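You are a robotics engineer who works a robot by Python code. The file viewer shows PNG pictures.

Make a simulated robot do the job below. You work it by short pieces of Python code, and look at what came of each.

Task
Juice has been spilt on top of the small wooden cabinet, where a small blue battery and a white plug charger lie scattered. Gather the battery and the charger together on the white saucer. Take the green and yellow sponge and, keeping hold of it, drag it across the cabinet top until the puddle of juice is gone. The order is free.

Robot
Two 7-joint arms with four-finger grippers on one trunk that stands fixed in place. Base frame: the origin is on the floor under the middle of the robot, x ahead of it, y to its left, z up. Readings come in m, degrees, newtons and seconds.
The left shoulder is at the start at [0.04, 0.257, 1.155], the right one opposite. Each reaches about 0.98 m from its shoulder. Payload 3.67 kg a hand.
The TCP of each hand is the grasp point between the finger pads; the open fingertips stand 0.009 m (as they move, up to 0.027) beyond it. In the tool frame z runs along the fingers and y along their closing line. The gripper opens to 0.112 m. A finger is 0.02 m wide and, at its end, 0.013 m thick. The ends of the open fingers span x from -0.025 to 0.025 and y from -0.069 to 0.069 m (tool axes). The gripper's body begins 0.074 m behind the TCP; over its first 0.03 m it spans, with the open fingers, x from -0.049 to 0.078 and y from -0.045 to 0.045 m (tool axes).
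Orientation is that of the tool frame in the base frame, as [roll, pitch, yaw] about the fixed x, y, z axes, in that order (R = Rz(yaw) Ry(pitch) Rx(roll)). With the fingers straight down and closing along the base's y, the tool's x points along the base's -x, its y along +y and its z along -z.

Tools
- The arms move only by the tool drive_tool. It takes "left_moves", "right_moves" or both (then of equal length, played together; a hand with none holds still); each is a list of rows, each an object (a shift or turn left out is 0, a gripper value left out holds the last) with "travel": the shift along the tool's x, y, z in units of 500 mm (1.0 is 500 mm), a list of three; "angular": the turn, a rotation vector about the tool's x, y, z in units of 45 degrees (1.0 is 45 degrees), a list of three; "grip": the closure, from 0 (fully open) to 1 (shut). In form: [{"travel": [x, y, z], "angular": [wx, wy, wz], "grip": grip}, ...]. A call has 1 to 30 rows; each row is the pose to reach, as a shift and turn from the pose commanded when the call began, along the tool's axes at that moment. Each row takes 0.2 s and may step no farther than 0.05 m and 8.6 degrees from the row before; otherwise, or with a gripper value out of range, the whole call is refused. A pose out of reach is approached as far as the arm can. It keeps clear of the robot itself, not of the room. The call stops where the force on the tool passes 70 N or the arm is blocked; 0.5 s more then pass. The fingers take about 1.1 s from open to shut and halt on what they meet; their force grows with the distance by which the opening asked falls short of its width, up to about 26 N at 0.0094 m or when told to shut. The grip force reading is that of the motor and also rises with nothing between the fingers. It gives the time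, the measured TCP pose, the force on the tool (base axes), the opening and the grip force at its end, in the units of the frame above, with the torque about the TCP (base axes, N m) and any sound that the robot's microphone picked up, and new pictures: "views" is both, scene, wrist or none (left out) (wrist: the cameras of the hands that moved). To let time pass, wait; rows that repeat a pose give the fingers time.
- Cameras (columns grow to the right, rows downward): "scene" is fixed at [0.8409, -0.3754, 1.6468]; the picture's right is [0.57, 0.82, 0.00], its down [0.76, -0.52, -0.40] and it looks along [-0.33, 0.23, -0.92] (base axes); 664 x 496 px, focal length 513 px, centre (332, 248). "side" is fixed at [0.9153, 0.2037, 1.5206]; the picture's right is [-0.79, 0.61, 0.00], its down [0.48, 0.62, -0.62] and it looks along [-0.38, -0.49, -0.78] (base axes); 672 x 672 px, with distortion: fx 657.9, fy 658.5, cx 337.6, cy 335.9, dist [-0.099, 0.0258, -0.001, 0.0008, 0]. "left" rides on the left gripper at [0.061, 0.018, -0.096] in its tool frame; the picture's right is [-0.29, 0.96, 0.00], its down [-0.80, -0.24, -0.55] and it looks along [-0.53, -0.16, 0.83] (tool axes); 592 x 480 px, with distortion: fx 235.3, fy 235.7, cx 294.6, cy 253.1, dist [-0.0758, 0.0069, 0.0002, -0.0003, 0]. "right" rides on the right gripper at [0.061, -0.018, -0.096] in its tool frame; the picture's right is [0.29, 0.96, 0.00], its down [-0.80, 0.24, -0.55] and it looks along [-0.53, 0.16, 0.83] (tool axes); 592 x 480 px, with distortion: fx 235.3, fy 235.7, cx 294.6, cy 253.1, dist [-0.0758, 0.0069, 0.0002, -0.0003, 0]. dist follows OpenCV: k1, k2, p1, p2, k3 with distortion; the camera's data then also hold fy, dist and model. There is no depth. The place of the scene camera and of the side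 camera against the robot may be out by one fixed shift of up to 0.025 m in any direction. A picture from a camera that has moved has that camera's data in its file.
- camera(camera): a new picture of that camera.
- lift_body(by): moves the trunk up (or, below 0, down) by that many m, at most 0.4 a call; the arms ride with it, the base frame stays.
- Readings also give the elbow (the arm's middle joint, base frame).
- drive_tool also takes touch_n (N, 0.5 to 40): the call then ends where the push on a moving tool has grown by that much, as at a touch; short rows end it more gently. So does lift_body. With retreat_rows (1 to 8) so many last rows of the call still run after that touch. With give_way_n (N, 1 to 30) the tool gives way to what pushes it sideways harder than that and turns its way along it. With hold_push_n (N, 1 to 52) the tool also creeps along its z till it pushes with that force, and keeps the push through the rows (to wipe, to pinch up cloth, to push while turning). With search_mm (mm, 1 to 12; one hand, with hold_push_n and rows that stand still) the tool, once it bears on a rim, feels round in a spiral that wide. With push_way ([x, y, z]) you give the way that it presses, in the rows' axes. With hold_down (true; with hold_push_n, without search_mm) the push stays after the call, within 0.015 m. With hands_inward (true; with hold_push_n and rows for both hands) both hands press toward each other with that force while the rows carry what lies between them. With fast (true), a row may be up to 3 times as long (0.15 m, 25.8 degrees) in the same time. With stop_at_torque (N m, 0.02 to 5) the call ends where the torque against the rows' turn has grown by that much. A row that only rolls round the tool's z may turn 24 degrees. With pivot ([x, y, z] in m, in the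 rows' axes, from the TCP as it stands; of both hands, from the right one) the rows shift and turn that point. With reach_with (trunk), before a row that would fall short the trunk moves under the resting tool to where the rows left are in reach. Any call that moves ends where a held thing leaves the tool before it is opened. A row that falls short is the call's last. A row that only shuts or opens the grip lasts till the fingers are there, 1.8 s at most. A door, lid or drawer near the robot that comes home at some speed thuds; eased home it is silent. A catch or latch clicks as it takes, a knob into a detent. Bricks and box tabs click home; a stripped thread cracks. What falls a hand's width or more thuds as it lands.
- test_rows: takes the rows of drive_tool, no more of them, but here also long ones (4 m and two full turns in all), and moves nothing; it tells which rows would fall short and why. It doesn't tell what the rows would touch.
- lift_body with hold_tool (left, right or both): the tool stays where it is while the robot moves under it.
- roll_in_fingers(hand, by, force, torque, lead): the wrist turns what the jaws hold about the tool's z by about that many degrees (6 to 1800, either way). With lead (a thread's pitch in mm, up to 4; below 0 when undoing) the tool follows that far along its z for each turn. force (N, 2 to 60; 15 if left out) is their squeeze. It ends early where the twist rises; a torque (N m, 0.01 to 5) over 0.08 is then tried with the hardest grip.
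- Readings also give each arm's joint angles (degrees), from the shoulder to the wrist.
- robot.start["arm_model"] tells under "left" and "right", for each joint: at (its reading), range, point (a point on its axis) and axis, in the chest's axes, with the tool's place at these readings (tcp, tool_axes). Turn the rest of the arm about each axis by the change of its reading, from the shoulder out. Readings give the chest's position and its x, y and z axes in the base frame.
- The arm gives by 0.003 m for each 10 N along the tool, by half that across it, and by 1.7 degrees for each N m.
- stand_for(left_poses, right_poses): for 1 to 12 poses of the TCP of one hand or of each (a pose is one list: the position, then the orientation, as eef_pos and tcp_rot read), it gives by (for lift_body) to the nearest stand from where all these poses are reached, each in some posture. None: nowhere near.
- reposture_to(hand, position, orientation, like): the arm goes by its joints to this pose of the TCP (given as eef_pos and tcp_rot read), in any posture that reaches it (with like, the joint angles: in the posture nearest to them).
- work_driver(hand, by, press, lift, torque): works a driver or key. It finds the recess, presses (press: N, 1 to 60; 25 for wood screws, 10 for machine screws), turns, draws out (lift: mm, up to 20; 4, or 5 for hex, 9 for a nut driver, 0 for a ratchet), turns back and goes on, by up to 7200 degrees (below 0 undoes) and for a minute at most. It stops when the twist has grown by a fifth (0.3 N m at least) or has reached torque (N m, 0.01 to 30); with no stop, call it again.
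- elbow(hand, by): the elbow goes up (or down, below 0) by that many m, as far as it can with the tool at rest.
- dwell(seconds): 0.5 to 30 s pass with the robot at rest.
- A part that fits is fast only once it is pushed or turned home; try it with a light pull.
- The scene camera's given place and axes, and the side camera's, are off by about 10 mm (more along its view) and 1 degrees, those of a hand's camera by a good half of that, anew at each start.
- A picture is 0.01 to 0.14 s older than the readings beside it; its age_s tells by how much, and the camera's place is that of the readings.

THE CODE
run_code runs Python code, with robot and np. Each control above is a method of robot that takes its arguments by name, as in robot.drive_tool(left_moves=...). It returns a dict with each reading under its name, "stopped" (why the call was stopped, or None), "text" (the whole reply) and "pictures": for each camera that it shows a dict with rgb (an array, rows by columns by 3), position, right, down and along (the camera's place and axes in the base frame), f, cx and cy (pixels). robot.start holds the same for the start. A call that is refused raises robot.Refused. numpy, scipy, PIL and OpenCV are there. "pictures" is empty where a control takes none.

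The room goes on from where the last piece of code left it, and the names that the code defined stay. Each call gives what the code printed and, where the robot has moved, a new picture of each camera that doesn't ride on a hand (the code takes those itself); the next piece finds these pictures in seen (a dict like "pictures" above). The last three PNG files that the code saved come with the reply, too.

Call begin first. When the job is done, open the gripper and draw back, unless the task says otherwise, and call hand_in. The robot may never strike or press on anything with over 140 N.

Request:
begin()

```text
The code runs in /workdir/runs/start0.
t: 0.0
left_eef_pos: [0.5072, 0.0239, 1.1126]
left_tcp_rot: [179.9, 0.0, -179.9]
left_contact_force: [-0.9, -0.4, -1.0]
left_wrist_torque: [-0.01, 0.0, -0.01]
left_width: 0.112
left_grip_force: 0.1
left_joint angles: [92.8, 23.9, -68.4, 96.9, -84.6, 112.2, -105.5]
left_elbow: [0.3752, 0.3699, 1.1847]
right_eef_pos: [0.454, -0.4022, 1.0666]
right_tcp_rot: [-180.0, 0.1, -180.0]
right_contact_force: [0.2, -0.5, -0.2]
right_wrist_torque: [-0.02, 0.0, -0.02]
right_width: 0.1118
right_grip_force: 0.1
right_joint angles: [-8.3, 111.3, 18.6, 116.1, 112.9, -88.9, 30.9]
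right_elbow: [0.0895, -0.5763, 1.2844]
trunk travel left (down, up): [-0.275, 0.239]
chest position: [0.0036, -0.0017, 1.1538]
chest axes: [[1.0, 0.0002, -0.0042], [-0.0002, 1.0, 0.0015], [0.0042, -0.0015, 1.0]]
at 0 s; pictures: scene, side
```

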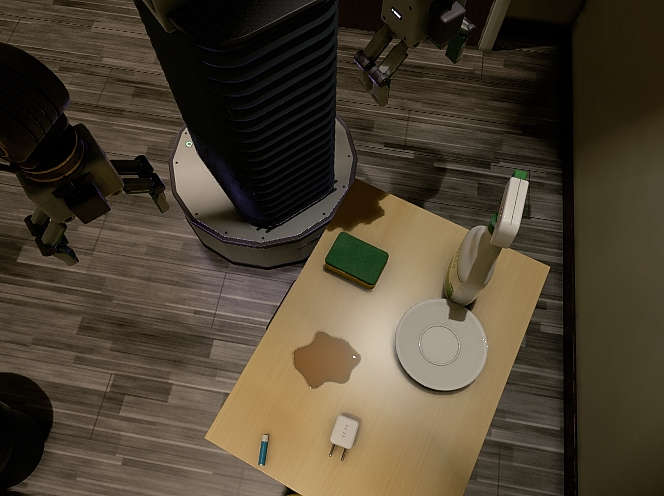

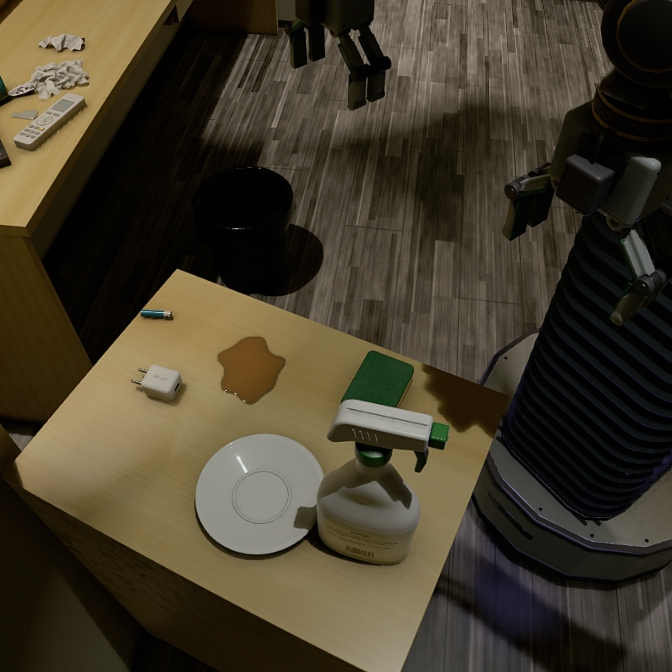

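```python
import json
from PIL import Image
print(robot.start.keys())
for k,v in robot.start['pictures'].items():
    print(k,{a:b for a,b in v.items() if a!='rgb'})
print(robot.start['arm_model'])
P0=dict(robot.start['pictures'])
for c in ['left','right']:
    r=robot.camera(camera=c)
    print(r['text'])
    p=r['pictures'][c]; P0[c]=p
    print({a:b for a,b in p.items() if a!='rgb'})
    Image.fromarray(p['rgb']).save(c+'.png')
```

```text
dict_keys(['stopped', 'text', 't', 'left_eef_pos', 'left_tcp_rot', 'left_contact_force', 'left_wrist_torque', 'left_width', 'left_grip_force', 'left_joint angles', 'left_elbow', 'right_eef_pos', 'right_tcp_rot', 'right_contact_force', 'right_wrist_torque', 'right_width', 'right_grip_force', 'right_joint angles', 'right_elbow', 'trunk travel left (down, up)', 'chest position', 'chest axes', 'pictures', 'arm_model'])
scene {'position': array([ 0.8409, -0.3754,  1.6468]), 'right': array([0.5657, 0.8246, 0.    ]), 'down': array([ 0.7561, -0.5186, -0.3992]), 'along': array([-0.3292,  0.2258, -0.9168]), 'f': 513.4, 'cx': 332.0, 'cy': 248.0, 'age_s': 0.099}
right {'position': array([ 0.3928, -0.4198,  1.1639]), 'right': array([-0.2874,  0.9578,  0.0013]), 'down': array([0.7979, 0.2387, 0.5535]), 'along': array([ 0.5299,  0.1601, -0.8328]), 'f': 235.3, 'cx': 294.6, 'cy': 253.1, 'fy': 235.7, 'dist': array([-0.0758,  0.0069,  0.0002, -0.0003,  0.    ]), 'model': 'radial', 'age_s': 0.105}
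left {'position': array([0.4462, 0.0424, 1.2085]), 'right': array([2.882e-01, 9.576e-01, 6.000e-04]), 'down': array([ 0.7969, -0.2402,  0.5543]), 'along': array([ 0.5309, -0.1592, -0.8324]), 'f': 235.3, 'cx': 294.6, 'cy': 253.1, 'fy': 235.7, 'dist': array([-0.0758,  0.0069,  0.0002, -0.0003,  0.    ]), 'model': 'radial', 'age_s': 0.094}
side {'position': array([0.9153, 0.2037, 1.5206]), 'right': array([-0.7931,  0.609 ,  0.    ]), 'down': array([ 0.4769,  0.6211, -0.6219]), 'along': array([-0.3787, -0.4932, -0.7831]), 'f': 657.9, 'cx': 337.6, 'cy': 335.9, 'fy': 658.5, 'dist': array([-0.099 ,  0.0258, -0.001 ,  0.0008,  0.    ]), 'model': 'radial', 'age_s': 0.08}
{'left': {'at': [92.77, 23.94, -68.38, 96.89, -84.65, 112.15, -105.52], 'range': [[-66.0, 170.0], [-23.0, 147.0], [-147.0, 147.0], [2.0, 144.0], [-164.0, 164.0], [-115.0, 115.0], [-172.0, 172.0]], 'point': [[0.0352, 0.1829, 0.0008], [0.0352, 0.2583, 0.0007], [0.1314, 0.3011, 0.0057], [0.3676, 0.3735, 0.0299], [0.4296, 0.2693, 0.0816], [0.4963, 0.027, 0.185], [0.4967, 0.0269, 0.13]], 'axis': [[0.0, -1.0, 0.0015], [-0.0525, 0.0015, 0.9986], [-0.9127, -0.4059, -0.0474], [0.1981, -0.3382, -0.92], [-0.2453, 0.8916, -0.3806], [0.9633, 0.2682, 0.0075], [-0.0082, 0.0017, 1.0]], 'slides': [False, False, False, False, False, False, False], 'tcp': [0.4981, 0.0267, -0.0365], 'tool_axes': [[-1.0, -0.0008, -0.0082], [-0.0007, 1.0, -0.0017], [0.0082, -0.0017, -1.0]]}, 'right': {'at': [-8.29, 111.29, 18.6, 116.12, 112.94, -88.89, 30.93], 'range': [[-66.0, 170.0], [-23.0, 147.0], [-147.0, 147.0], [2.0, 144.0], [-164.0, 164.0], [-115.0, 115.0], [-172.0, 172.0]], 'point': [[0.0352, -0.1793, 0.0013], [0.0352, -0.2548, 0.0015], [0.0406, -0.3529, 0.0395], [0.0848, -0.5783, 0.1336], [0.2099, -0.5379, 0.1445], [0.4428, -0.3982, 0.1407],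 [0.4433, -0.3984, 0.0857]], 'axis': [[0.0, -1.0, 0.0015], [-0.9901, 0.0002, 0.1401], [0.0509, -0.9312, 0.361], [-0.1921, 0.3456, 0.9185], [0.8576, 0.5142, -0.0141], [0.5143, -0.8576, 0.0058], [0.0075, -0.0023, -1.0]], 'slides': [False, False, False, False, False, False, False], 'tcp': [0.4445, -0.3987, -0.0808], 'tool_axes': [[-1.0, -0.0004, -0.0075], [-0.0004, 1.0, -0.0023], [0.0075, -0.0023, -1.0]]}}
taken
{'position': array([0.4462, 0.0424, 1.2085]), 'right': array([2.882e-01, 9.576e-01, 6.000e-04]), 'down': array([ 0.7969, -0.2402,  0.5543]), 'along': array([ 0.5309, -0.1592, -0.8324]), 'f': 235.3, 'cx': 294.6, 'cy': 253.1, 'fy': 235.7, 'dist': array([-0.0758,  0.0069,  0.0002, -0.0003,  0.    ]), 'model': 'radial', 'age_s': 0.094}
taken
{'position': array([ 0.3928, -0.4198,  1.1639]), 'right': array([-0.2874,  0.9578,  0.0013]), 'down': array([0.7979, 0.2387, 0.5535]), 'along': array([ 0.5299,  0.1601, -0.8328]), 'f': 235.3, 'cx': 294.6, 'cy': 253.1, 'fy': 235.7, 'dist': array([-0.0758,  0.0069,  0.0002, -0.0003,  0.    ]), 'model': 'radial', 'age_s': 0.105}
at 0 s; pictures: left.png, right.png
```

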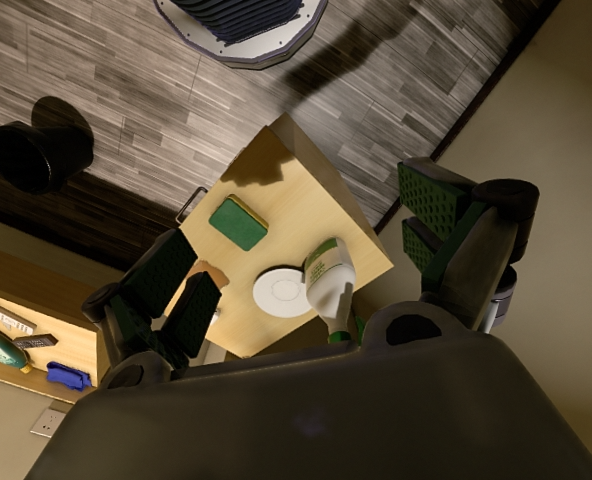

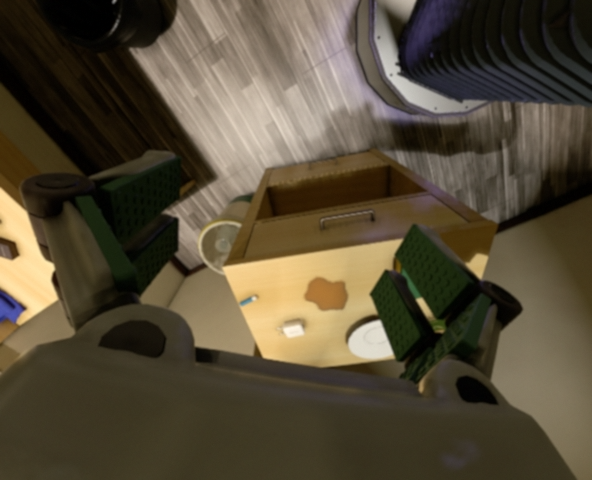

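```python
import cv2
from scipy.spatial.transform import Rotation as Rot
def ray(p,u,v):
    K=np.array([[p['f'],0,p['cx']],[0,p.get('fy',p['f']),p['cy']],[0,0,1.]])
    d=np.array(p.get('dist',np.zeros(5)),float)
    xy=cv2.undistortPointsIter(np.array([[[u,v]]],float),K,d,None,None,(cv2.TERM_CRITERIA_COUNT|cv2.TERM_CRITERIA_EPS,100,1e-9))[0,0]
    r=xy[0]*np.array(p['right'])+xy[1]*np.array(p['down'])+np.array(p['along'])
    return np.array(p['position']),r/np.linalg.norm(r)
def proj(p,X):
    K=np.array([[p['f'],0,p['cx']],[0,p.get('fy',p['f']),p['cy']],[0,0,1.]])
    d=np.array(p.get('dist',np.zeros(5)),float)
    Rm=np.array([p['right'],p['down'],p['along']])
    Xc=(np.atleast_2d(X)-np.array(p['position']))@Rm.T
    return cv2.projectPoints(Xc.reshape(-1,1,3),np.zeros(3),np.zeros(3),K,d)[0].reshape(-1,2)
def onz(p,u,v,z):
    o,r=ray(p,u,v); return o+r*(z-o[2])/r[2]
def tri(*obs):
    A=np.zeros((3,3));b=np.zeros(3);rs=[]
    for p,u,v in obs:
        o,r=ray(p,u,v);M=np.eye(3)-np.outer(r,r);A+=M;b+=M@o;rs.append((M,o))
    X=np.linalg.solve(A,b)
    return X.round(4),[round(float(np.linalg.norm(M@(X-o))),4) for M,o in rs]
def crop(p,box,s,name):
    im=Image.fromarray(p['rgb']).crop(box); im=im.resize((im.width*s,im.height*s),Image.BICUBIC); im.save(name)
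crop(P0['scene'],(190,160,570,496),3,'a.png')
crop(P0['side'],(0,250,520,672),2,'b.png')
sc,sd=P0['scene'],P0['side']
print('corner A',tri((sc,205,437),(sd,178,268),(P0['right'],223,267)))
print('corner B',tri((sc,358,179),(sd,511,396),(P0['right'],497,224),(P0['left'],266,125)))
print('corner A',tri((sc,205,437),(sd,178,268)))
print('corner B',tri((sc,358,179),(sd,511,396)))
print('battery',tri((sc,264,449),(sd,156,314)))
print('charger',tri((sc,345,431),(sd,161,380)))
print('saucer',tri((sc,438,345),(sd,261,496)))
print('sponge',tri((sc,357,257),(sd,379,380)))
print('puddle',tri((sc,325,360),(sd,250,369)))
print('bottle nozzle',tri((sc,521,175),(sd,440,433)))
```

```text
corner A (array([ 0.6879, -0.4902,  0.8132]), [0.0179, 0.0032, 0.018])
corner B (array([ 0.4551, -0.0269,  0.8053]), [0.0203, 0.0041, 0.0041, 0.0203])
corner A (array([ 0.6833, -0.5101,  0.7947]), [0.0047, 0.0047])
corner B (array([ 0.4373, -0.0373,  0.7825]), [0.0009, 0.0009])
battery (array([ 0.7531, -0.4433,  0.7991]), [0.0024, 0.0024])
charger (array([ 0.8035, -0.3264,  0.8109]), [0.0016, 0.0016])
saucer (array([ 0.7822, -0.1183,  0.79  ]), [0.0014, 0.0014])
sponge (array([ 0.5818, -0.1458,  0.8231]), [0.0019, 0.0019])
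puddle (array([ 0.6916, -0.2879,  0.7836]), [0.0014, 0.0014])
bottle nozzle (array([0.6839, 0.0404, 1.0534]), [0.0007, 0.0007])
at 0 s; pictures: a.png, b.png
```

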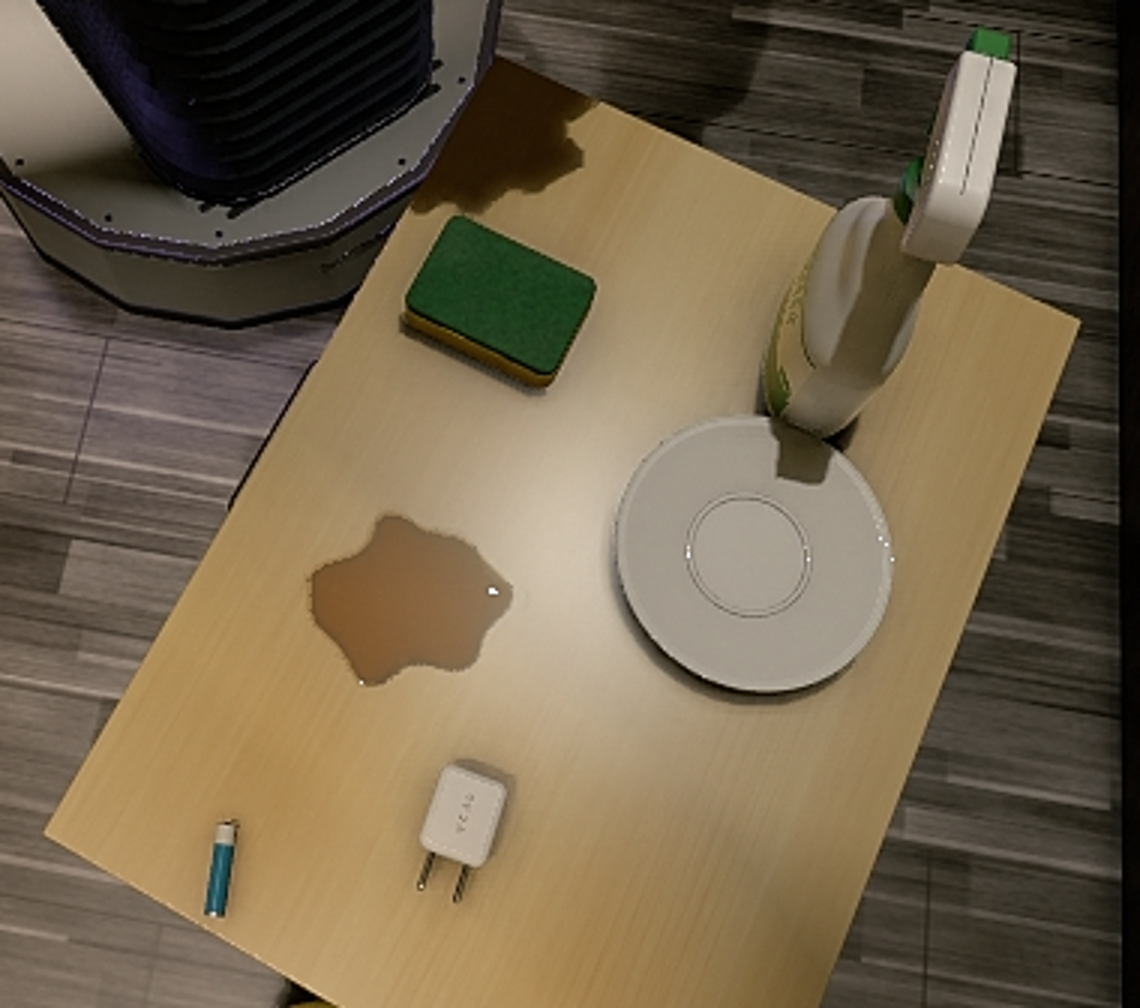

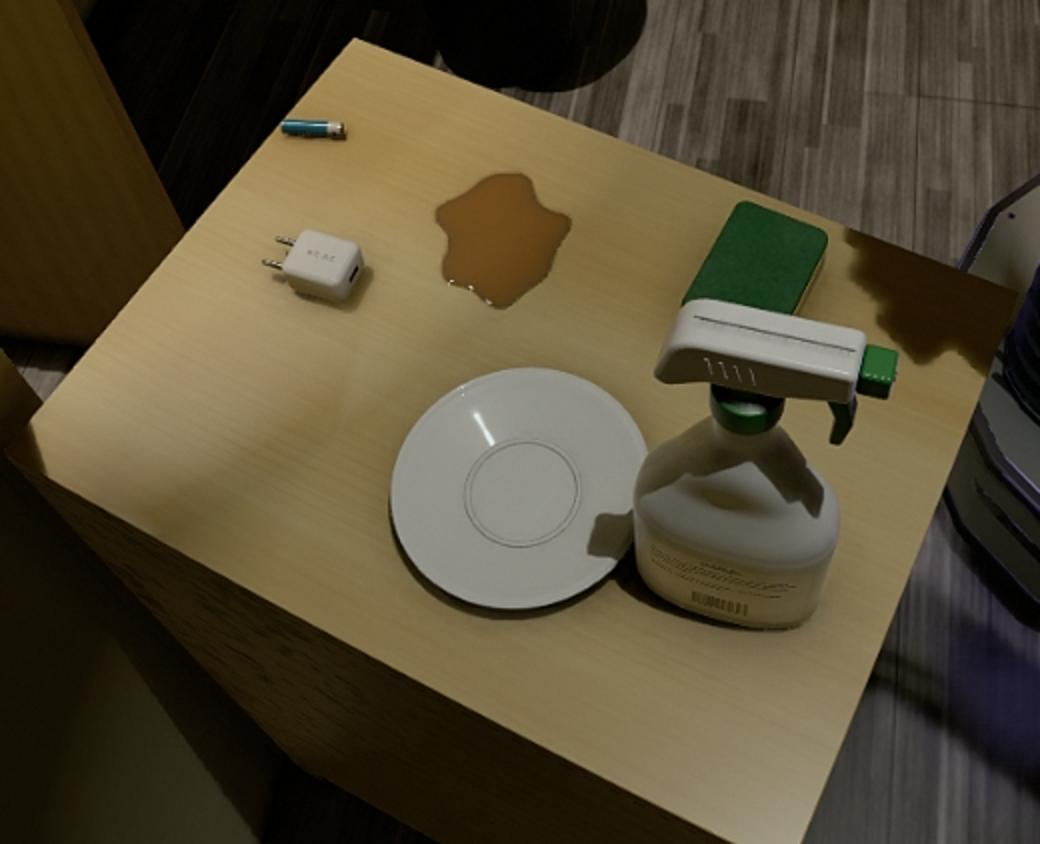

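```python
S=dict(robot.start)
def upd(r):
    for k,v in r.items():
        if k not in('pictures',): S[k]=v
    return r
def pose(h):
    return np.array(S[h+'_eef_pos'],float),Rot.from_euler('xyz',S[h+'_tcp_rot'],degrees=True)
def ori(yaw,tilt=0,side=0):
    # fingers down; -x of tool points along heading yaw; tilt>0 swings the fingertips forward along the heading
    return Rot.from_euler('z',yaw,degrees=True)*Rot.from_euler('y',-tilt,degrees=True)*Rot.from_euler('x',side,degrees=True)*Rot.from_euler('xyz',[180,0,180],degrees=True)
def p6(p,R): return list(map(float,p))+list(map(float,R.as_euler('xyz',degrees=True)))
def mkrows(h,wps,step=0.03,astep=6,grip=None,start=None):
    p0,R0=start or pose(h); rows=[]; pa,Ra=p0,R0
    for pb,Rb in wps:
        pb=np.array(pb,float); Rb=Ra if Rb is None else Rb
        rv=(Ra.inv()*Rb).as_rotvec()
        n=max(1,int(np.ceil(max(np.linalg.norm(pb-pa)/step,np.degrees(np.linalg.norm(rv))/astep))))
        for i in range(1,n+1):
            p=pa+(pb-pa)*i/n; R=Ra*Rot.from_rotvec(rv*i/n)
            row={'travel':(R0.inv().apply(p-p0)/0.5).tolist(),'angular':(np.degrees((R0.inv()*R).as_rotvec())/45).tolist()}
            if grip is not None: row['grip']=grip
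            rows.append(row)
        pa,Ra=pb,Rb
    return rows
def show(h):
    print('t',S['t'],'stopped',S['stopped'],'pos',S[h+'_eef_pos'],'rot',S[h+'_tcp_rot'],'F',S[h+'_contact_force'],'T',S[h+'_wrist_torque'],'w',S[h+'_width'],'gf',S[h+'_grip_force'],'\n   q',S[h+'_joint angles'],'elbow',S[h+'_elbow'],'chest',S['chest position'])
def go(h,wps,step=0.03,astep=6,grip=None,views='none',**kw):
    rows=mkrows(h,wps,step,astep,grip)
    r=upd(robot.drive_tool(**{h+'_moves':rows},views=views,**kw)); show(h)
    ex=[l for l in r['text'].split('\n') if not l.startswith(('left_','right_','t:','trunk travel','chest '))]
    if ex: print('   ',ex)
    return r
def test(h,wps,**k):
    print(robot.test_rows(**{h+'_moves':mkrows(h,wps,**k)})['text'])
print(ori(0).as_matrix().round(2), ori(0,20).as_matrix().round(2))
for n,a,b,z in [('bat',(265.5,433.5),(261.7,465),0.795),('chg',(348.5,415),(341,447),0.812),('sponge long',(342,231),(389,254),0.82),('sponge short',(342,231),(324,262),0.82)]:
    A=onz(sc,*a,z);B=onz(sc,*b,z);d=B-A;print(n,A.round(3),B.round(3),np.linalg.norm(d).round(4),np.degrees(np.arctan2(d[1],d[0])).round(1))
for nm,p,R in [('bat0',[0.753,-0.443,0.81],ori(-39)),('bat10',[0.753,-0.443,0.81],ori(-39,10)),('chg0',[0.803,-0.326,0.815],ori(-48)),('chg15',[0.803,-0.326,0.815],ori(-48,15)),('sau0',[0.782,-0.118,0.82],ori(0)),('sau15',[0.782,-0.118,0.82],ori(0,15)),('sp',[0.58,-0.146,0.82],ori(28))]:
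    print(nm,robot.stand_for(right_poses=[p6(p,R)])['text'])
```

```text
[[-1.  0.  0.]
 [ 0.  1.  0.]
 [ 0.  0. -1.]] [[-0.94  0.    0.34]
 [ 0.    1.    0.  ]
 [-0.34  0.   -0.94]]
bat [ 0.737 -0.43   0.795] [ 0.773 -0.459  0.795] 0.0455 -38.8
chg [ 0.789 -0.309  0.812] [ 0.82  -0.345  0.812] 0.0479 -48.9
sponge long [ 0.527 -0.138  0.82 ] [ 0.61  -0.096  0.82 ] 0.0931 27.0
sponge short [ 0.527 -0.138  0.82 ] [ 0.558 -0.198  0.82 ] 0.0675 -62.5
bat0 by: None
bat10 by: -0.1
chg0 by: None
chg15 by: None
sau0 by: None
sau15 by: -0.1
sp by: 0.0
at 0 s; pictures: scene, side
```

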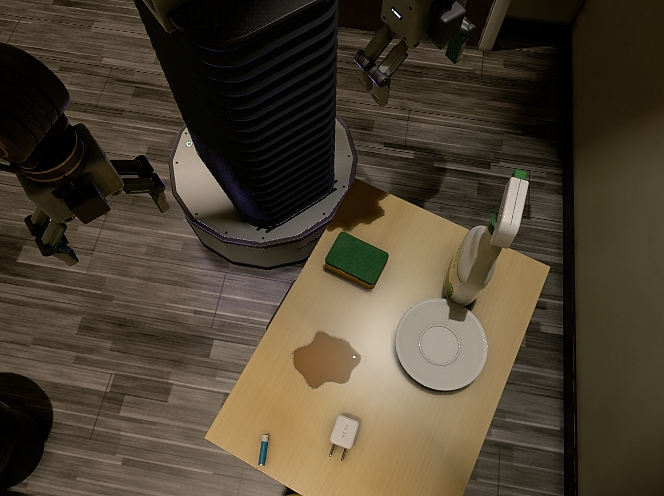

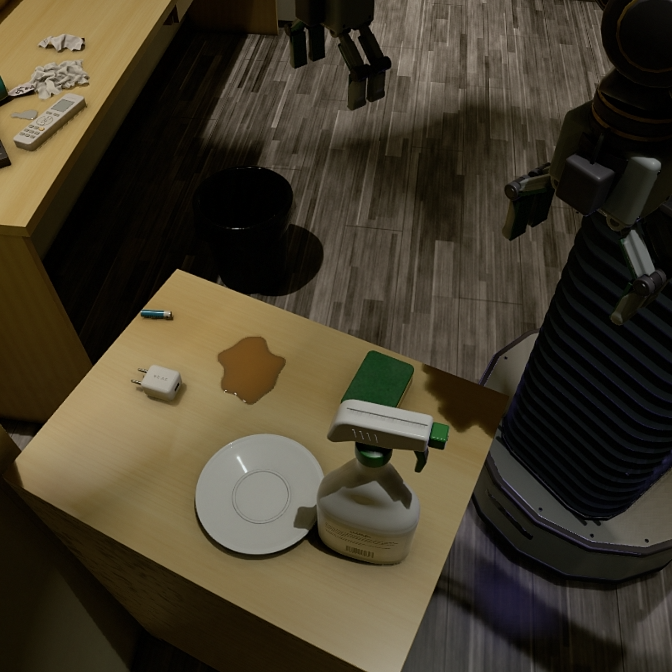

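```python
LOG=[]
def snap(h,name=None,s=2):
    p=robot.camera(camera=h)['pictures'][h]
    p['tcp']=pose(h) if h in('left','right') else None
    LOG.append((h,p))
    if name:
        im=Image.fromarray(p['rgb']); im.resize((im.width*s,im.height*s),Image.BICUBIC).save(name)
    return p
def snapall(h='right',name=None):
    d={'hand':h,'pose':pose(h),'poseL':pose('left'),'poseR':pose('right'),'w':S[h+'_width']}
    d[h]=snap(h,name)
    for c in('scene','side'): d[c]=robot.camera(camera=c)['pictures'][c]
    return d
test('right',[([0.62,-0.38,0.98],ori(-15))])
go('right',[([0.62,-0.38,0.98],ori(-15))])
V1=snapall('right','a.png')
```

```text
every row is in reach
t 2.0 stopped None pos [0.6176, -0.3786, 0.9815] rot [-179.9, -0.2, 165.1] F [-0.2, 0.6, -0.3] T [0.01, 0.03, 0.03] w 0.1118 gf 0.0 
   q [-44.8, 135.8, 30.9, 87.6, 123.5, -70.8, 36.0] elbow [0.2471, -0.4897, 1.3204] chest [0.0058, 0.0006, 1.1552]
    ["right joints allow a turn about the tool's z of: [140.0, -210.0]"]
at 2 s; pictures: scene, side, a.png
```

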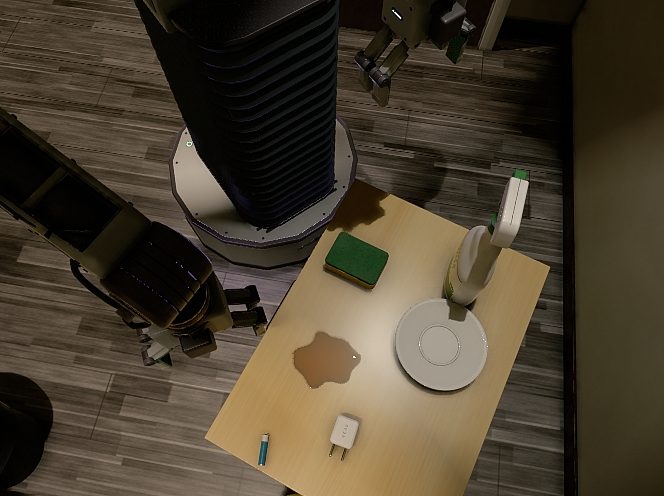

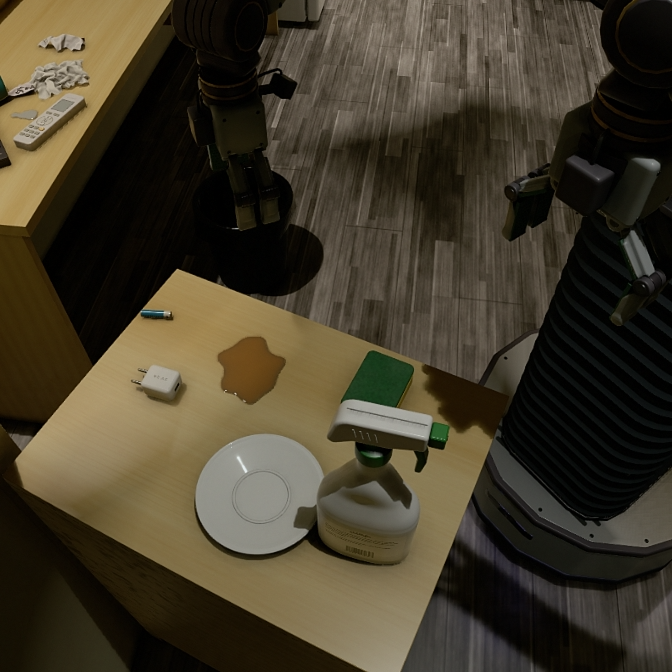

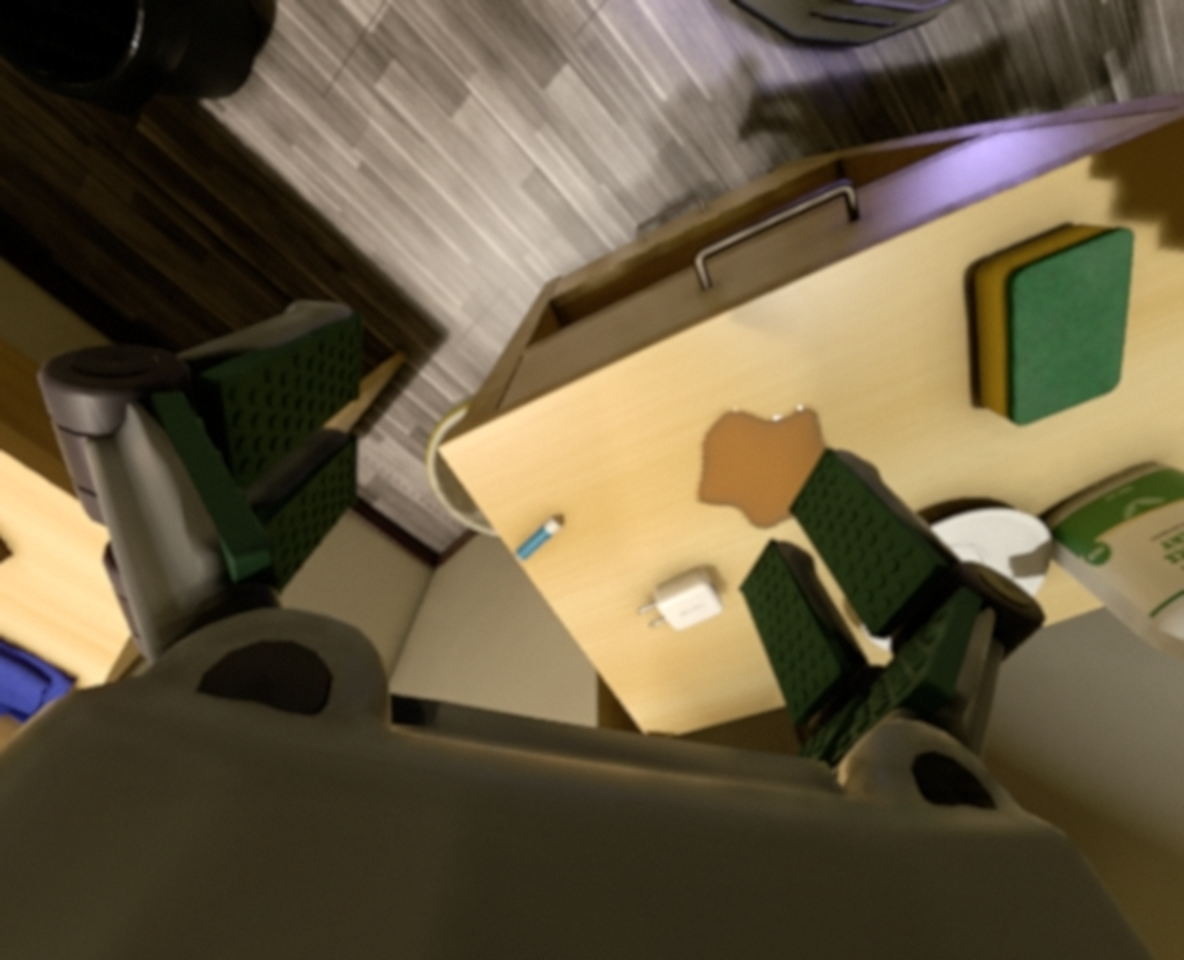

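```python
print('wall',onz(sc,566,50,0).round(2),onz(sc,565,450,0).round(2),onz(P0['left'],375,228,0).round(2),onz(P0['left'],550,0,0).round(2))
print('cab',[onz(sc,u,v,0.79).round(3) for u,v in[(205,437),(358,179),(549,267)]],onz(sd,3,478,0.79).round(3))
print('desk',onz(sd,28,230,0.76).round(2),onz(sd,170,5,0.76).round(2))
r1=V1['right']
for n,u,v in [('A',440/2,447/2),('bat',540/2,538/2),('chg',687/2,602/2),('sp',1070/2,325/2)]:
    print(n,[onz(r1,u,v,z).round(3) for z in(0.79,0.81,0.83)])
print(tri((P0['right'],223,267),(r1,220,223.5)))
print(tri((P0['right'],249,300),(r1,270,269)))
print(tri((P0['right'],293,329),(r1,343.5,301)))
test('left',[([0.45,0.18,1.15],ori(0))])
```

```text
wall [0.06 1.36 0.  ] [1.19 0.23 0.  ] [1.18 0.31 0.  ] [0.34 1.15 0.  ]
cab [array([ 0.687, -0.512,  0.79 ]), array([ 0.442, -0.041,  0.79 ]), array([0.784, 0.135, 0.79 ])] [ 1.029 -0.331  0.79 ]
desk [ 0.83 -0.79  0.76] [ 0.23 -1.4   0.76]
A [array([ 0.699, -0.477,  0.79 ]), array([ 0.689, -0.471,  0.81 ]), array([ 0.679, -0.464,  0.83 ])]
bat [array([ 0.774, -0.411,  0.79 ]), array([ 0.759, -0.409,  0.81 ]), array([ 0.744, -0.407,  0.83 ])]
chg [array([ 0.838, -0.289,  0.79 ]), array([ 0.818, -0.295,  0.81 ]), array([ 0.799, -0.301,  0.83 ])]
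sp [array([ 0.597, -0.076,  0.79 ]), array([ 0.594, -0.098,  0.81 ]), array([ 0.592, -0.119,  0.83 ])]
(array([ 0.6934, -0.4735,  0.8021]), [0.0002, 0.0002])
(array([ 0.761 , -0.4094,  0.8072]), [0.0, 0.0])
(array([ 0.8062, -0.299 ,  0.8225]), [0.0, 0.0])
every row is in reach
at 2 s; pictures: scene, side
```

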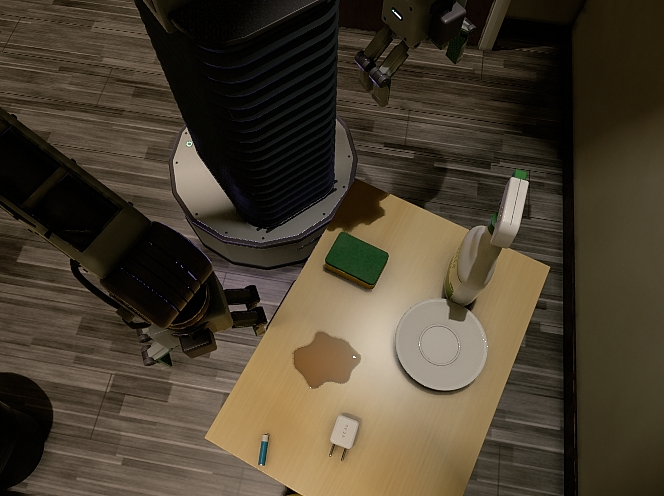

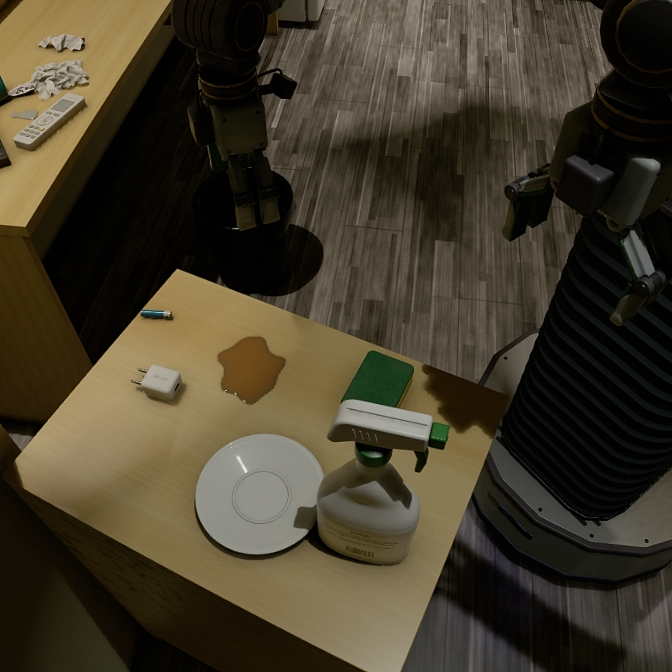

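```python
VL0=snapall('left')
go('left',[([0.45,0.20,1.14],ori(0))])
VL1=snapall('left','b.png')
r=upd(robot.lift_body(by=-0.12,hold_tool='right')); show('right'); show('left'); print(r['text'])
VL2=snapall('left')
```

```text
t 4.5 stopped None pos [0.4475, 0.2027, 1.1407] rot [-179.9, 0.1, 180.0] F [0.1, 0.4, -0.2] T [0.0, 0.01, 0.01] w 0.112 gf 0.0 
   q [108.9, 55.8, -80.2, 115.6, -68.8, 107.5, -115.9] elbow [0.2484, 0.5297, 1.2304] chest [0.005, 0.0002, 1.153]
    ["left joints allow a turn about the tool's z of: [50.0, -310.0]"]
t 7.1 stopped None pos [0.6193, -0.3779, 0.982] rot [180.0, -0.3, 165.1] F [0.3, 0.3, 1.1] T [0.01, 0.01, 0.01] w 0.1118 gf 0.0 
   q [-37.6, 137.7, 34.0, 81.7, 128.0, -83.0, 33.2] elbow [0.2297, -0.48, 1.2375] chest [0.0036, 0.0004, 1.0353]
t 7.1 stopped None pos [0.4483, 0.2025, 1.0219] rot [-179.9, 0.1, -179.9] F [-0.5, -0.1, -1.5] T [0.0, -0.01, -0.01] w 0.112 gf 0.0 
   q [109.4, 56.0, -81.0, 115.8, -68.8, 107.0, -116.1] elbow [0.2486, 0.5305, 1.1154] chest [0.0036, 0.0004, 1.0353]
t: 7.1
left_eef_pos: [0.4483, 0.2025, 1.0219]
left_tcp_rot: [-179.9, 0.1, -179.9]
left_contact_force: [-0.5, -0.1, -1.5]
left_wrist_torque: [0.0, -0.01, -0.01]
left_width: 0.112
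left_grip_force: 0.0
left_joint angles: [109.4, 56.0, -81.0, 115.8, -68.8, 107.0, -116.1]
left_elbow: [0.2486, 0.5305, 1.1154]
right_eef_pos: [0.6193, -0.3779, 0.982]
right_tcp_rot: [180.0, -0.3, 165.1]
right_contact_force: [0.3, 0.3, 1.1]
right_wrist_torque: [0.01, 0.01, 0.01]
right_width: 0.1118
right_grip_force: 0.0
right_joint angles: [-37.6, 137.7, 34.0, 81.7, 128.0, -83.0, 33.2]
right_elbow: [0.2297, -0.48, 1.2375]
trunk travel left (down, up): [-0.155, 0.359]
chest position: [0.0036, 0.0004, 1.0353]
chest axes: [[1.0, 0.0, -0.0044], [0.0, 1.0, 0.0003], [0.0044, -0.0003, 1.0]]
at 7 s; pictures: scene, side, b.png
```

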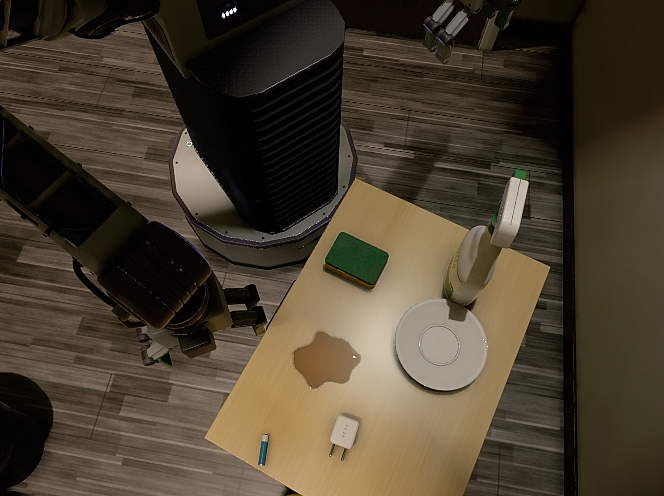

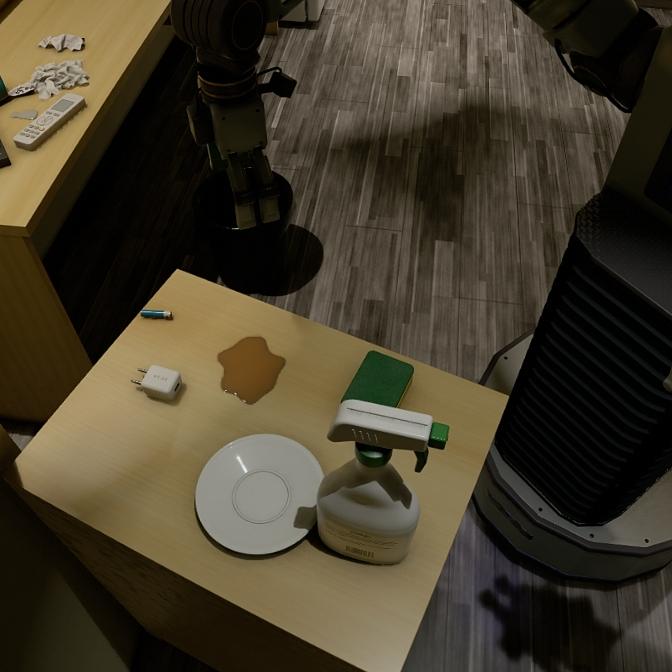

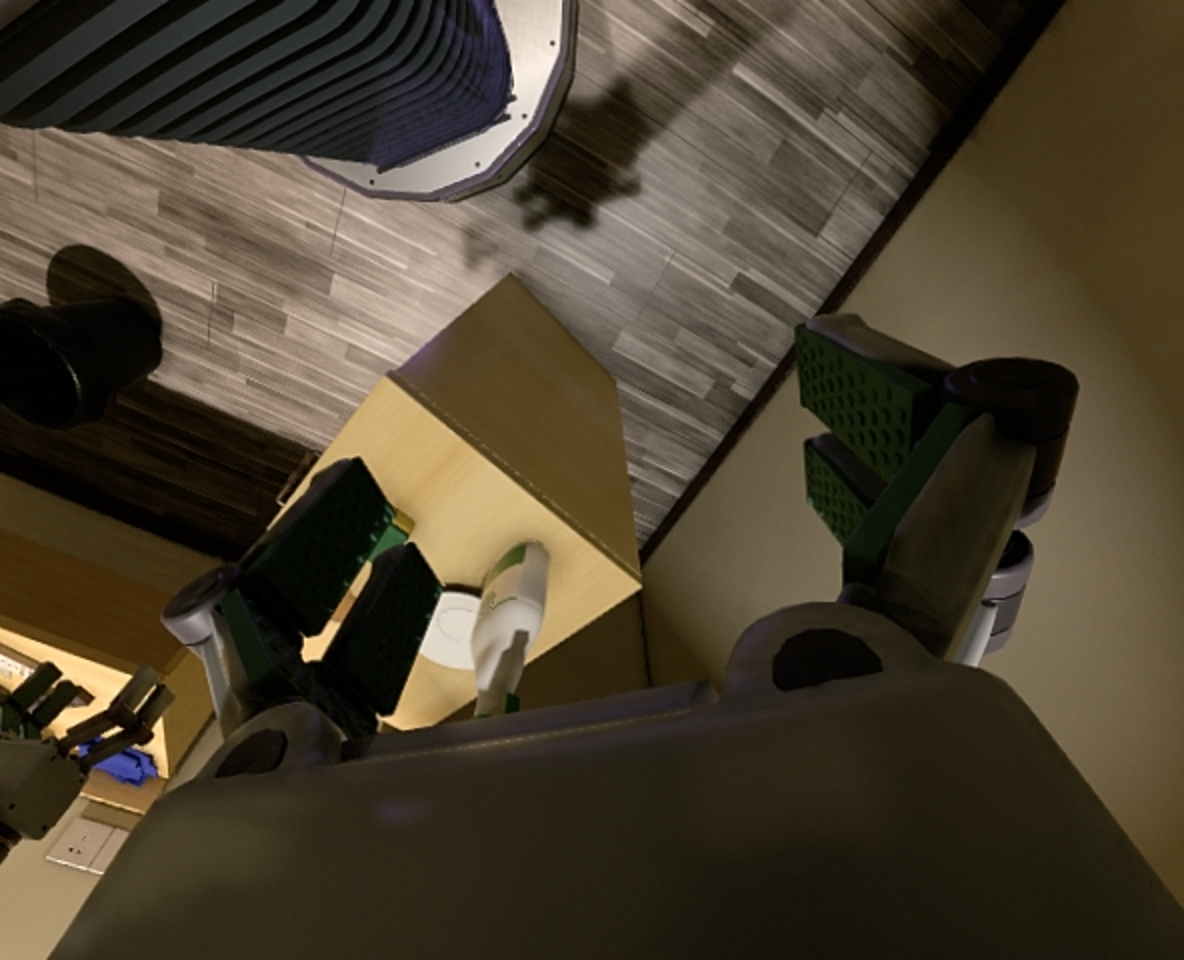

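```python
def t1(nm,p,R,h='right'):
    print(nm,'->',robot.test_rows(**{h+'_moves':mkrows(h,[(np.array(p)+[0,0,0.05],R),(p,R)],step=0.05,astep=8)})['text'][:420].replace('\n',' | '))
for tl in(0,3,6,10): t1('bat%d'%tl,[0.759,-0.411,0.815],ori(-39,tl))
for tl in(15,20,25): t1('chg%d'%tl,[0.806,-0.299,0.82],ori(-49,tl))
for tl in(10,15,20): t1('sau%d'%tl,[0.785,-0.095,0.825],ori(10,tl))
```

```text
bat0 -> right hand would fall short: row 4, 5, 6 (row 4: joint 1, 2 at its end (1 is at the shoulder); short by 0.034 m and 4.0 degrees; another posture of the arm reaches the last pose; with reach_with the robot looks for a place from which the rows are in reach)
bat3 -> right hand would fall short: row 4, 5, 6 (row 4: joint 1, 2 at its end (1 is at the shoulder); short by 0.024 m and 3.0 degrees; another posture of the arm reaches the last pose; with reach_with the robot looks for a place from which the rows are in reach)
bat6 -> right hand would fall short: row 4, 5, 6 (row 4: joint 1, 2 at its end (1 is at the shoulder); short by 0.013 m and 2.0 degrees; another posture of the arm reaches the last pose; with reach_with the robot looks for a place from which the rows are in reach)
bat10 -> right hand would fall short: row 5, 6 (row 5: joint 1, 2 at its end (1 is at the shoulder); short by 0.018 m and 0.0 degrees; another posture of the arm reaches the last pose; with reach_with the robot looks for a place from which the rows are in reach)
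chg15 -> right hand would fall short: row 4, 5, 6, 7 (row 4: joint 1, 2 at its end (1 is at the shoulder); short by 0.034 m and 5.0 degrees; another posture of the arm reaches the last pose; with reach_with the robot looks for a place from which the rows are in reach)
chg20 -> right hand would fall short: row 4, 5, 6, 7 (row 4: joint 1, 2 at its end (1 is at the shoulder); short by 0.026 m and 4.0 degrees; another posture of the arm reaches the last pose; with reach_with the robot looks for a place from which the rows are in reach)
chg25 -> right hand would fall short: row 5, 6, 7, 8 (row 5: joint 1, 2 at its end (1 is at the shoulder); short by 0.03 m and 5.0 degrees; another posture of the arm reaches the last pose; with reach_with the robot looks for a place from which the rows are in reach)
sau10 -> right hand would fall short: row 4, 5, 6, 7, 8, 9 (row 4: joint 1, 2 at its end (1 is at the shoulder); short by 0.02 m and 1.0 degrees; another posture of the arm reaches the last pose; with reach_with the robot looks for a place from which the rows are in reach)
sau15 -> right hand would fall short: row 4, 5, 6, 7, 8, 9 (row 4: joint 1, 2 at its end (1 is at the shoulder); short by 0.006 m and 0.0 degrees; another posture of the arm reaches the last pose; with reach_with the robot looks for a place from which the rows are in reach)
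sau20 -> right hand would fall short: row 5, 6, 7, 8, 9 (row 5: joint 1, 2 at its end (1 is at the shoulder); short by 0.041 m and 3.0 degrees; another posture of the arm reaches the last pose; with reach_with the robot looks for a place from which the rows are in reach)
at 7 s; pictures: scene, side
```

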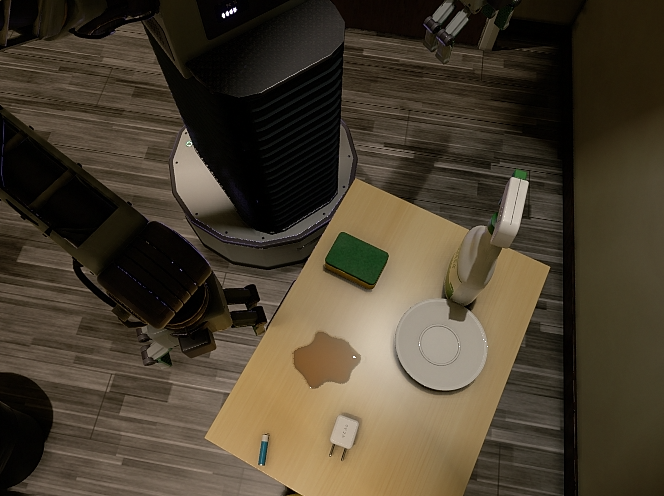

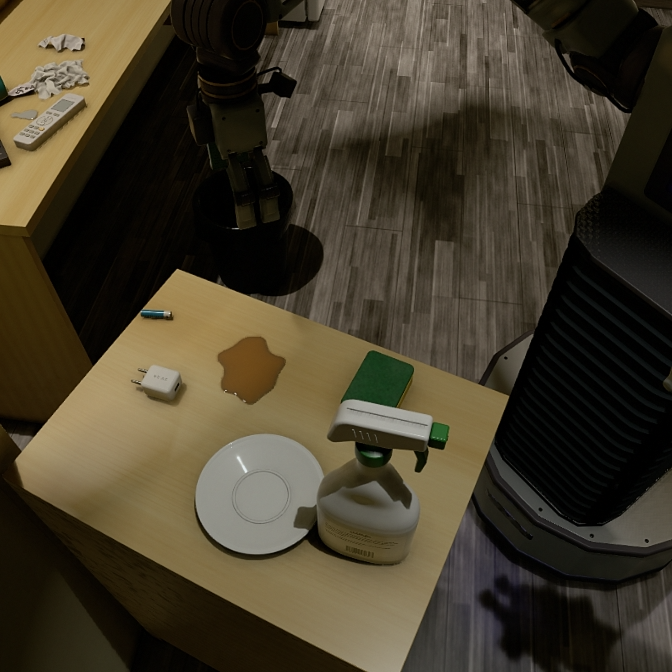

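```python
from scipy.optimize import least_squares
AM=robot.start['arm_model']
def fk(h,q,chest=None):
    m=AM[h]; T=np.eye(4); pts=[]
    for i in range(7):
        a=np.array(m['axis'][i]);a/=np.linalg.norm(a);p=np.array(m['point'][i])
        pts.append((T@np.r_[p,1])[:3])
        R=Rot.from_rotvec(a*np.radians(q[i]-m['at'][i])).as_matrix()
        Ti=np.eye(4);Ti[:3,:3]=R;Ti[:3,3]=p-R@p;T=T@Ti
    tcp=(T@np.r_[m['tcp'],1])[:3]; Rt=T[:3,:3]@np.array(m['tool_axes']).T
    C=np.array(S['chest axes']).T; c=np.array(S['chest position'] if chest is None else chest)
    return C@tcp+c,Rot.from_matrix(C@Rt),np.array(pts)@C.T+c
p,R,pts=fk('right',S['right_joint angles']);print(p,R.as_euler('xyz',degrees=True),pts.round(3))
def ik(h,p,R,q0,w=0.0001,chest=None):
    rg=np.array(AM[h]['range'])
    def f(q):
        a,B,_=fk(h,q,chest);return np.r_[(a-p)*10,(B*R.inv()).as_rotvec()*3,w*(q-q0)]
    s=least_squares(f,np.clip(q0,rg[:,0]+3,rg[:,1]-3),bounds=(rg[:,0]+2,rg[:,1]-2))
    a,B,pts=fk(h,s.x,chest)
    return s.x.round(1),round(float(np.linalg.norm(a-p)),4),pts[3].round(3)
rng=np.random.default_rng(0);rg=np.array(AM['right']['range'])
for i in range(20):
    q0=rng.uniform(rg[:,0],rg[:,1])
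    o=ik('right',np.array([0.62,-0.38,0.98]),ori(-15),q0)
    if o[1]<0.002: print(o)
```

```text
[ 0.61301107 -0.37586604  0.98566264] [ 1.79961793e+02 -3.01971554e-03  1.65118914e+02] [[ 0.039 -0.179  1.036]
 [ 0.039 -0.254  1.037]
 [ 0.086 -0.325  1.098]
 [ 0.226 -0.477  1.236]
 [ 0.357 -0.461  1.24 ]
 [ 0.613 -0.376  1.207]
 [ 0.613 -0.376  1.152]]
(array([ 140.6,  -13.9,  145. ,   80.1, -147.5,  -73.8,  -16.9]), 0.0, array([ 0.279, -0.188,  1.287]))
(array([ 134.1,  -21. ,  132.8,   80.1, -134.8,  -79.1,  -23.6]), 0.0, array([ 0.296, -0.15 ,  1.255]))
(array([ -54.3,  128.4,   60.8,   80.1,  -69. ,   93.7, -141.4]), 0.0, array([ 0.243, -0.512,  1.164]))
(array([  89.5,   52.6,  -66.1,   80.1,  -94.5,  113. , -138.5]), 0.0, array([ 0.276, -0.516,  1.048]))
(array([ -34.2,  145. ,   22.7,   80.1,  -42. ,   77.6, -152.4]), 0.0, array([ 0.23 , -0.445,  1.264]))
(array([  89.5,   52.6,  -66.1,   80.1,   85.5, -113. ,   41.5]), 0.0, array([ 0.276, -0.516,  1.048]))
(array([  89.5,   52.6,  -66.1,   80.1,   85.5, -113. ,   41.5]), 0.0, array([ 0.276, -0.516,  1.048]))
(array([136.2, -19. , 136.6,  80.1,  41.5,  77.4, 158.2]), 0.0, array([ 0.291, -0.161,  1.265]))
(array([  89.5,   52.6,  -66.1,   80.1,   85.5, -113. ,   41.5]), 0.0, array([ 0.276, -0.516,  1.048]))
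(array([134.1, -21. , 132.8,  80.1,  45.2,  79.1, 156.3]), 0.0, array([ 0.296, -0.15 ,  1.255]))
(array([  89.5,   52.6,  -66.1,   80.1,   85.5, -113. ,   41.5]), 0.0, array([ 0.276, -0.516,  1.048]))
(array([  89.5,   52.6,  -66.1,   80.1,   85.5, -113. ,   41.5]), 0.0, array([ 0.276, -0.516,  1.048]))
(array([  93.7,   53.6,  -72.4,   80.1,  -91.4,  110.6, -138.4]), 0.0, array([ 0.271, -0.519,  1.062]))
at 7 s; pictures: none, as the robot has not moved
```

```python
q0=np.array([115,48,-105,80,105,-95,40.])
for nm,p,R in[('park',[0.52,-0.45,1.02],ori(-15,10)),('bat',[0.759,-0.411,0.815],ori(-39,3)),('chg',[0.806,-0.299,0.82],ori(-49,20)),('sau',[0.785,-0.095,0.825],ori(10,15)),('sp',[0.58,-0.115,0.825],ori(27)),('pud',[0.69,-0.26,0.825],ori(27))]:
    print(nm,ik('right',np.array(p),R,q0))
go('right',[([0.52,-0.45,1.02],ori(-15,10))])
```

```text
park (array([ 124.2,   76. , -101.1,  102.5,   96.2, -102.2,   41.1]), 0.0, array([ 0.138, -0.588,  1.097]))
bat (array([  96.9,   32.6, -108.6,   40.7,  103. ,  -82.7,   45.7]), 0.0, array([ 0.35 , -0.418,  1.064]))
chg (array([  98.7,   21.5, -113.3,   45.6,   90.6,  -75.4,   73.8]), 0.0, array([ 0.375, -0.355,  1.075]))
sau (array([  97.4,   14.1, -105.4,   51.1,   97.5,  -70.5,   26.8]), 0.0, array([ 0.385, -0.309,  1.073]))
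sp (array([ 103.5,   35. , -105.6,   94.3,  100.6,  -81.5,   30.1]), 0.0, array([ 0.338, -0.43 ,  1.1  ]))
pud (array([ 100.8,   37. , -106.4,   70.4,  101.5,  -83.7,    4.5]), 0.0, array([ 0.334, -0.441,  1.084]))
t 9.2 stopped None pos [0.515, -0.4508, 1.022] rot [180.0, 9.9, 165.0] F [0.3, 0.5, -0.2] T [0.0, 0.03, -0.02] w 0.1118 gf 0.0 
   q [-12.8, 113.9, 27.9, 103.7, 109.7, -89.1, 38.5] elbow [0.1027, -0.5741, 1.1809] chest [0.0026, -0.0004, 1.0332]
    ["right joints allow a turn about the tool's z of: [150.0, -210.0]"]
at 9 s; pictures: scene, side
```

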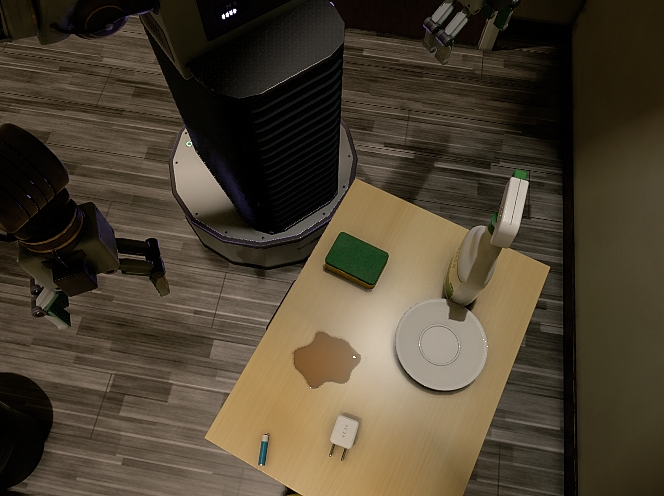

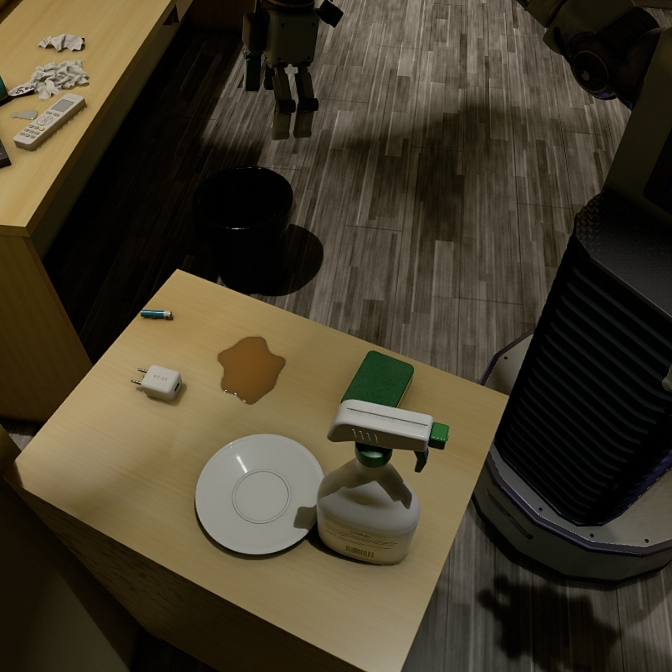

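```python
qa=np.array(S['right_joint angles']); qb,_,_=ik('right',np.array([0.52,-0.45,1.02]),ori(-15,10),np.array([115,70,-95,100,100,-100,40.]))
for s in np.linspace(0,1,6):
    p,R,pts=fk('right',qa+(qb-qa)*s);print(p.round(3),pts[3].round(3))
try:
    r=upd(robot.reposture_to(hand='right',position=[0.52,-0.45,1.02],orientation=p6([0,0,0],ori(-15,10))[3:],like=qb.tolist()));show('right')
except robot.Refused as e: print('refused',e)
for tl in(0,3,6,10): t1('bat%d'%tl,[0.759,-0.411,0.815],ori(-39,tl))
for tl in(10,15,20): t1('chg%d'%tl,[0.806,-0.299,0.82],ori(-49,tl))
for tl in(5,10,15): t1('sau%d'%tl,[0.785,-0.095,0.825],ori(10,tl))
```

```text
[ 0.511 -0.448  1.025] [ 0.1   -0.57   1.181]
[ 0.471 -0.528  1.02 ] [ 0.046 -0.592  1.14 ]
[ 0.458 -0.549  0.991] [ 0.034 -0.604  1.086]
[ 0.474 -0.524  0.972] [ 0.062 -0.607  1.049]
[ 0.502 -0.48   0.981] [ 0.107 -0.601  1.048]
[ 0.52 -0.45  1.02] [ 0.142 -0.588  1.088]
t 18.5 stopped None pos [0.5197, -0.4512, 1.0198] rot [179.7, 10.0, 165.0] F [-0.5, -0.1, -0.2] T [-0.05, -0.01, -0.01] w 0.1118 gf 0.1 
   q [114.3, 76.5, -88.7, 103.2, 94.7, -105.1, 41.6] elbow [0.1447, -0.5923, 1.0826] chest [0.0037, -0.0014, 1.0318]
bat0 -> every row is in reach
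bat3 -> every row is in reach
bat6 -> every row is in reach
bat10 -> every row is in reach
chg10 -> every row is in reach
chg15 -> every row is in reach
chg20 -> every row is in reach
sau5 -> every row is in reach
sau10 -> every row is in reach
sau15 -> every row is in reach
at 19 s; pictures: scene, side
```

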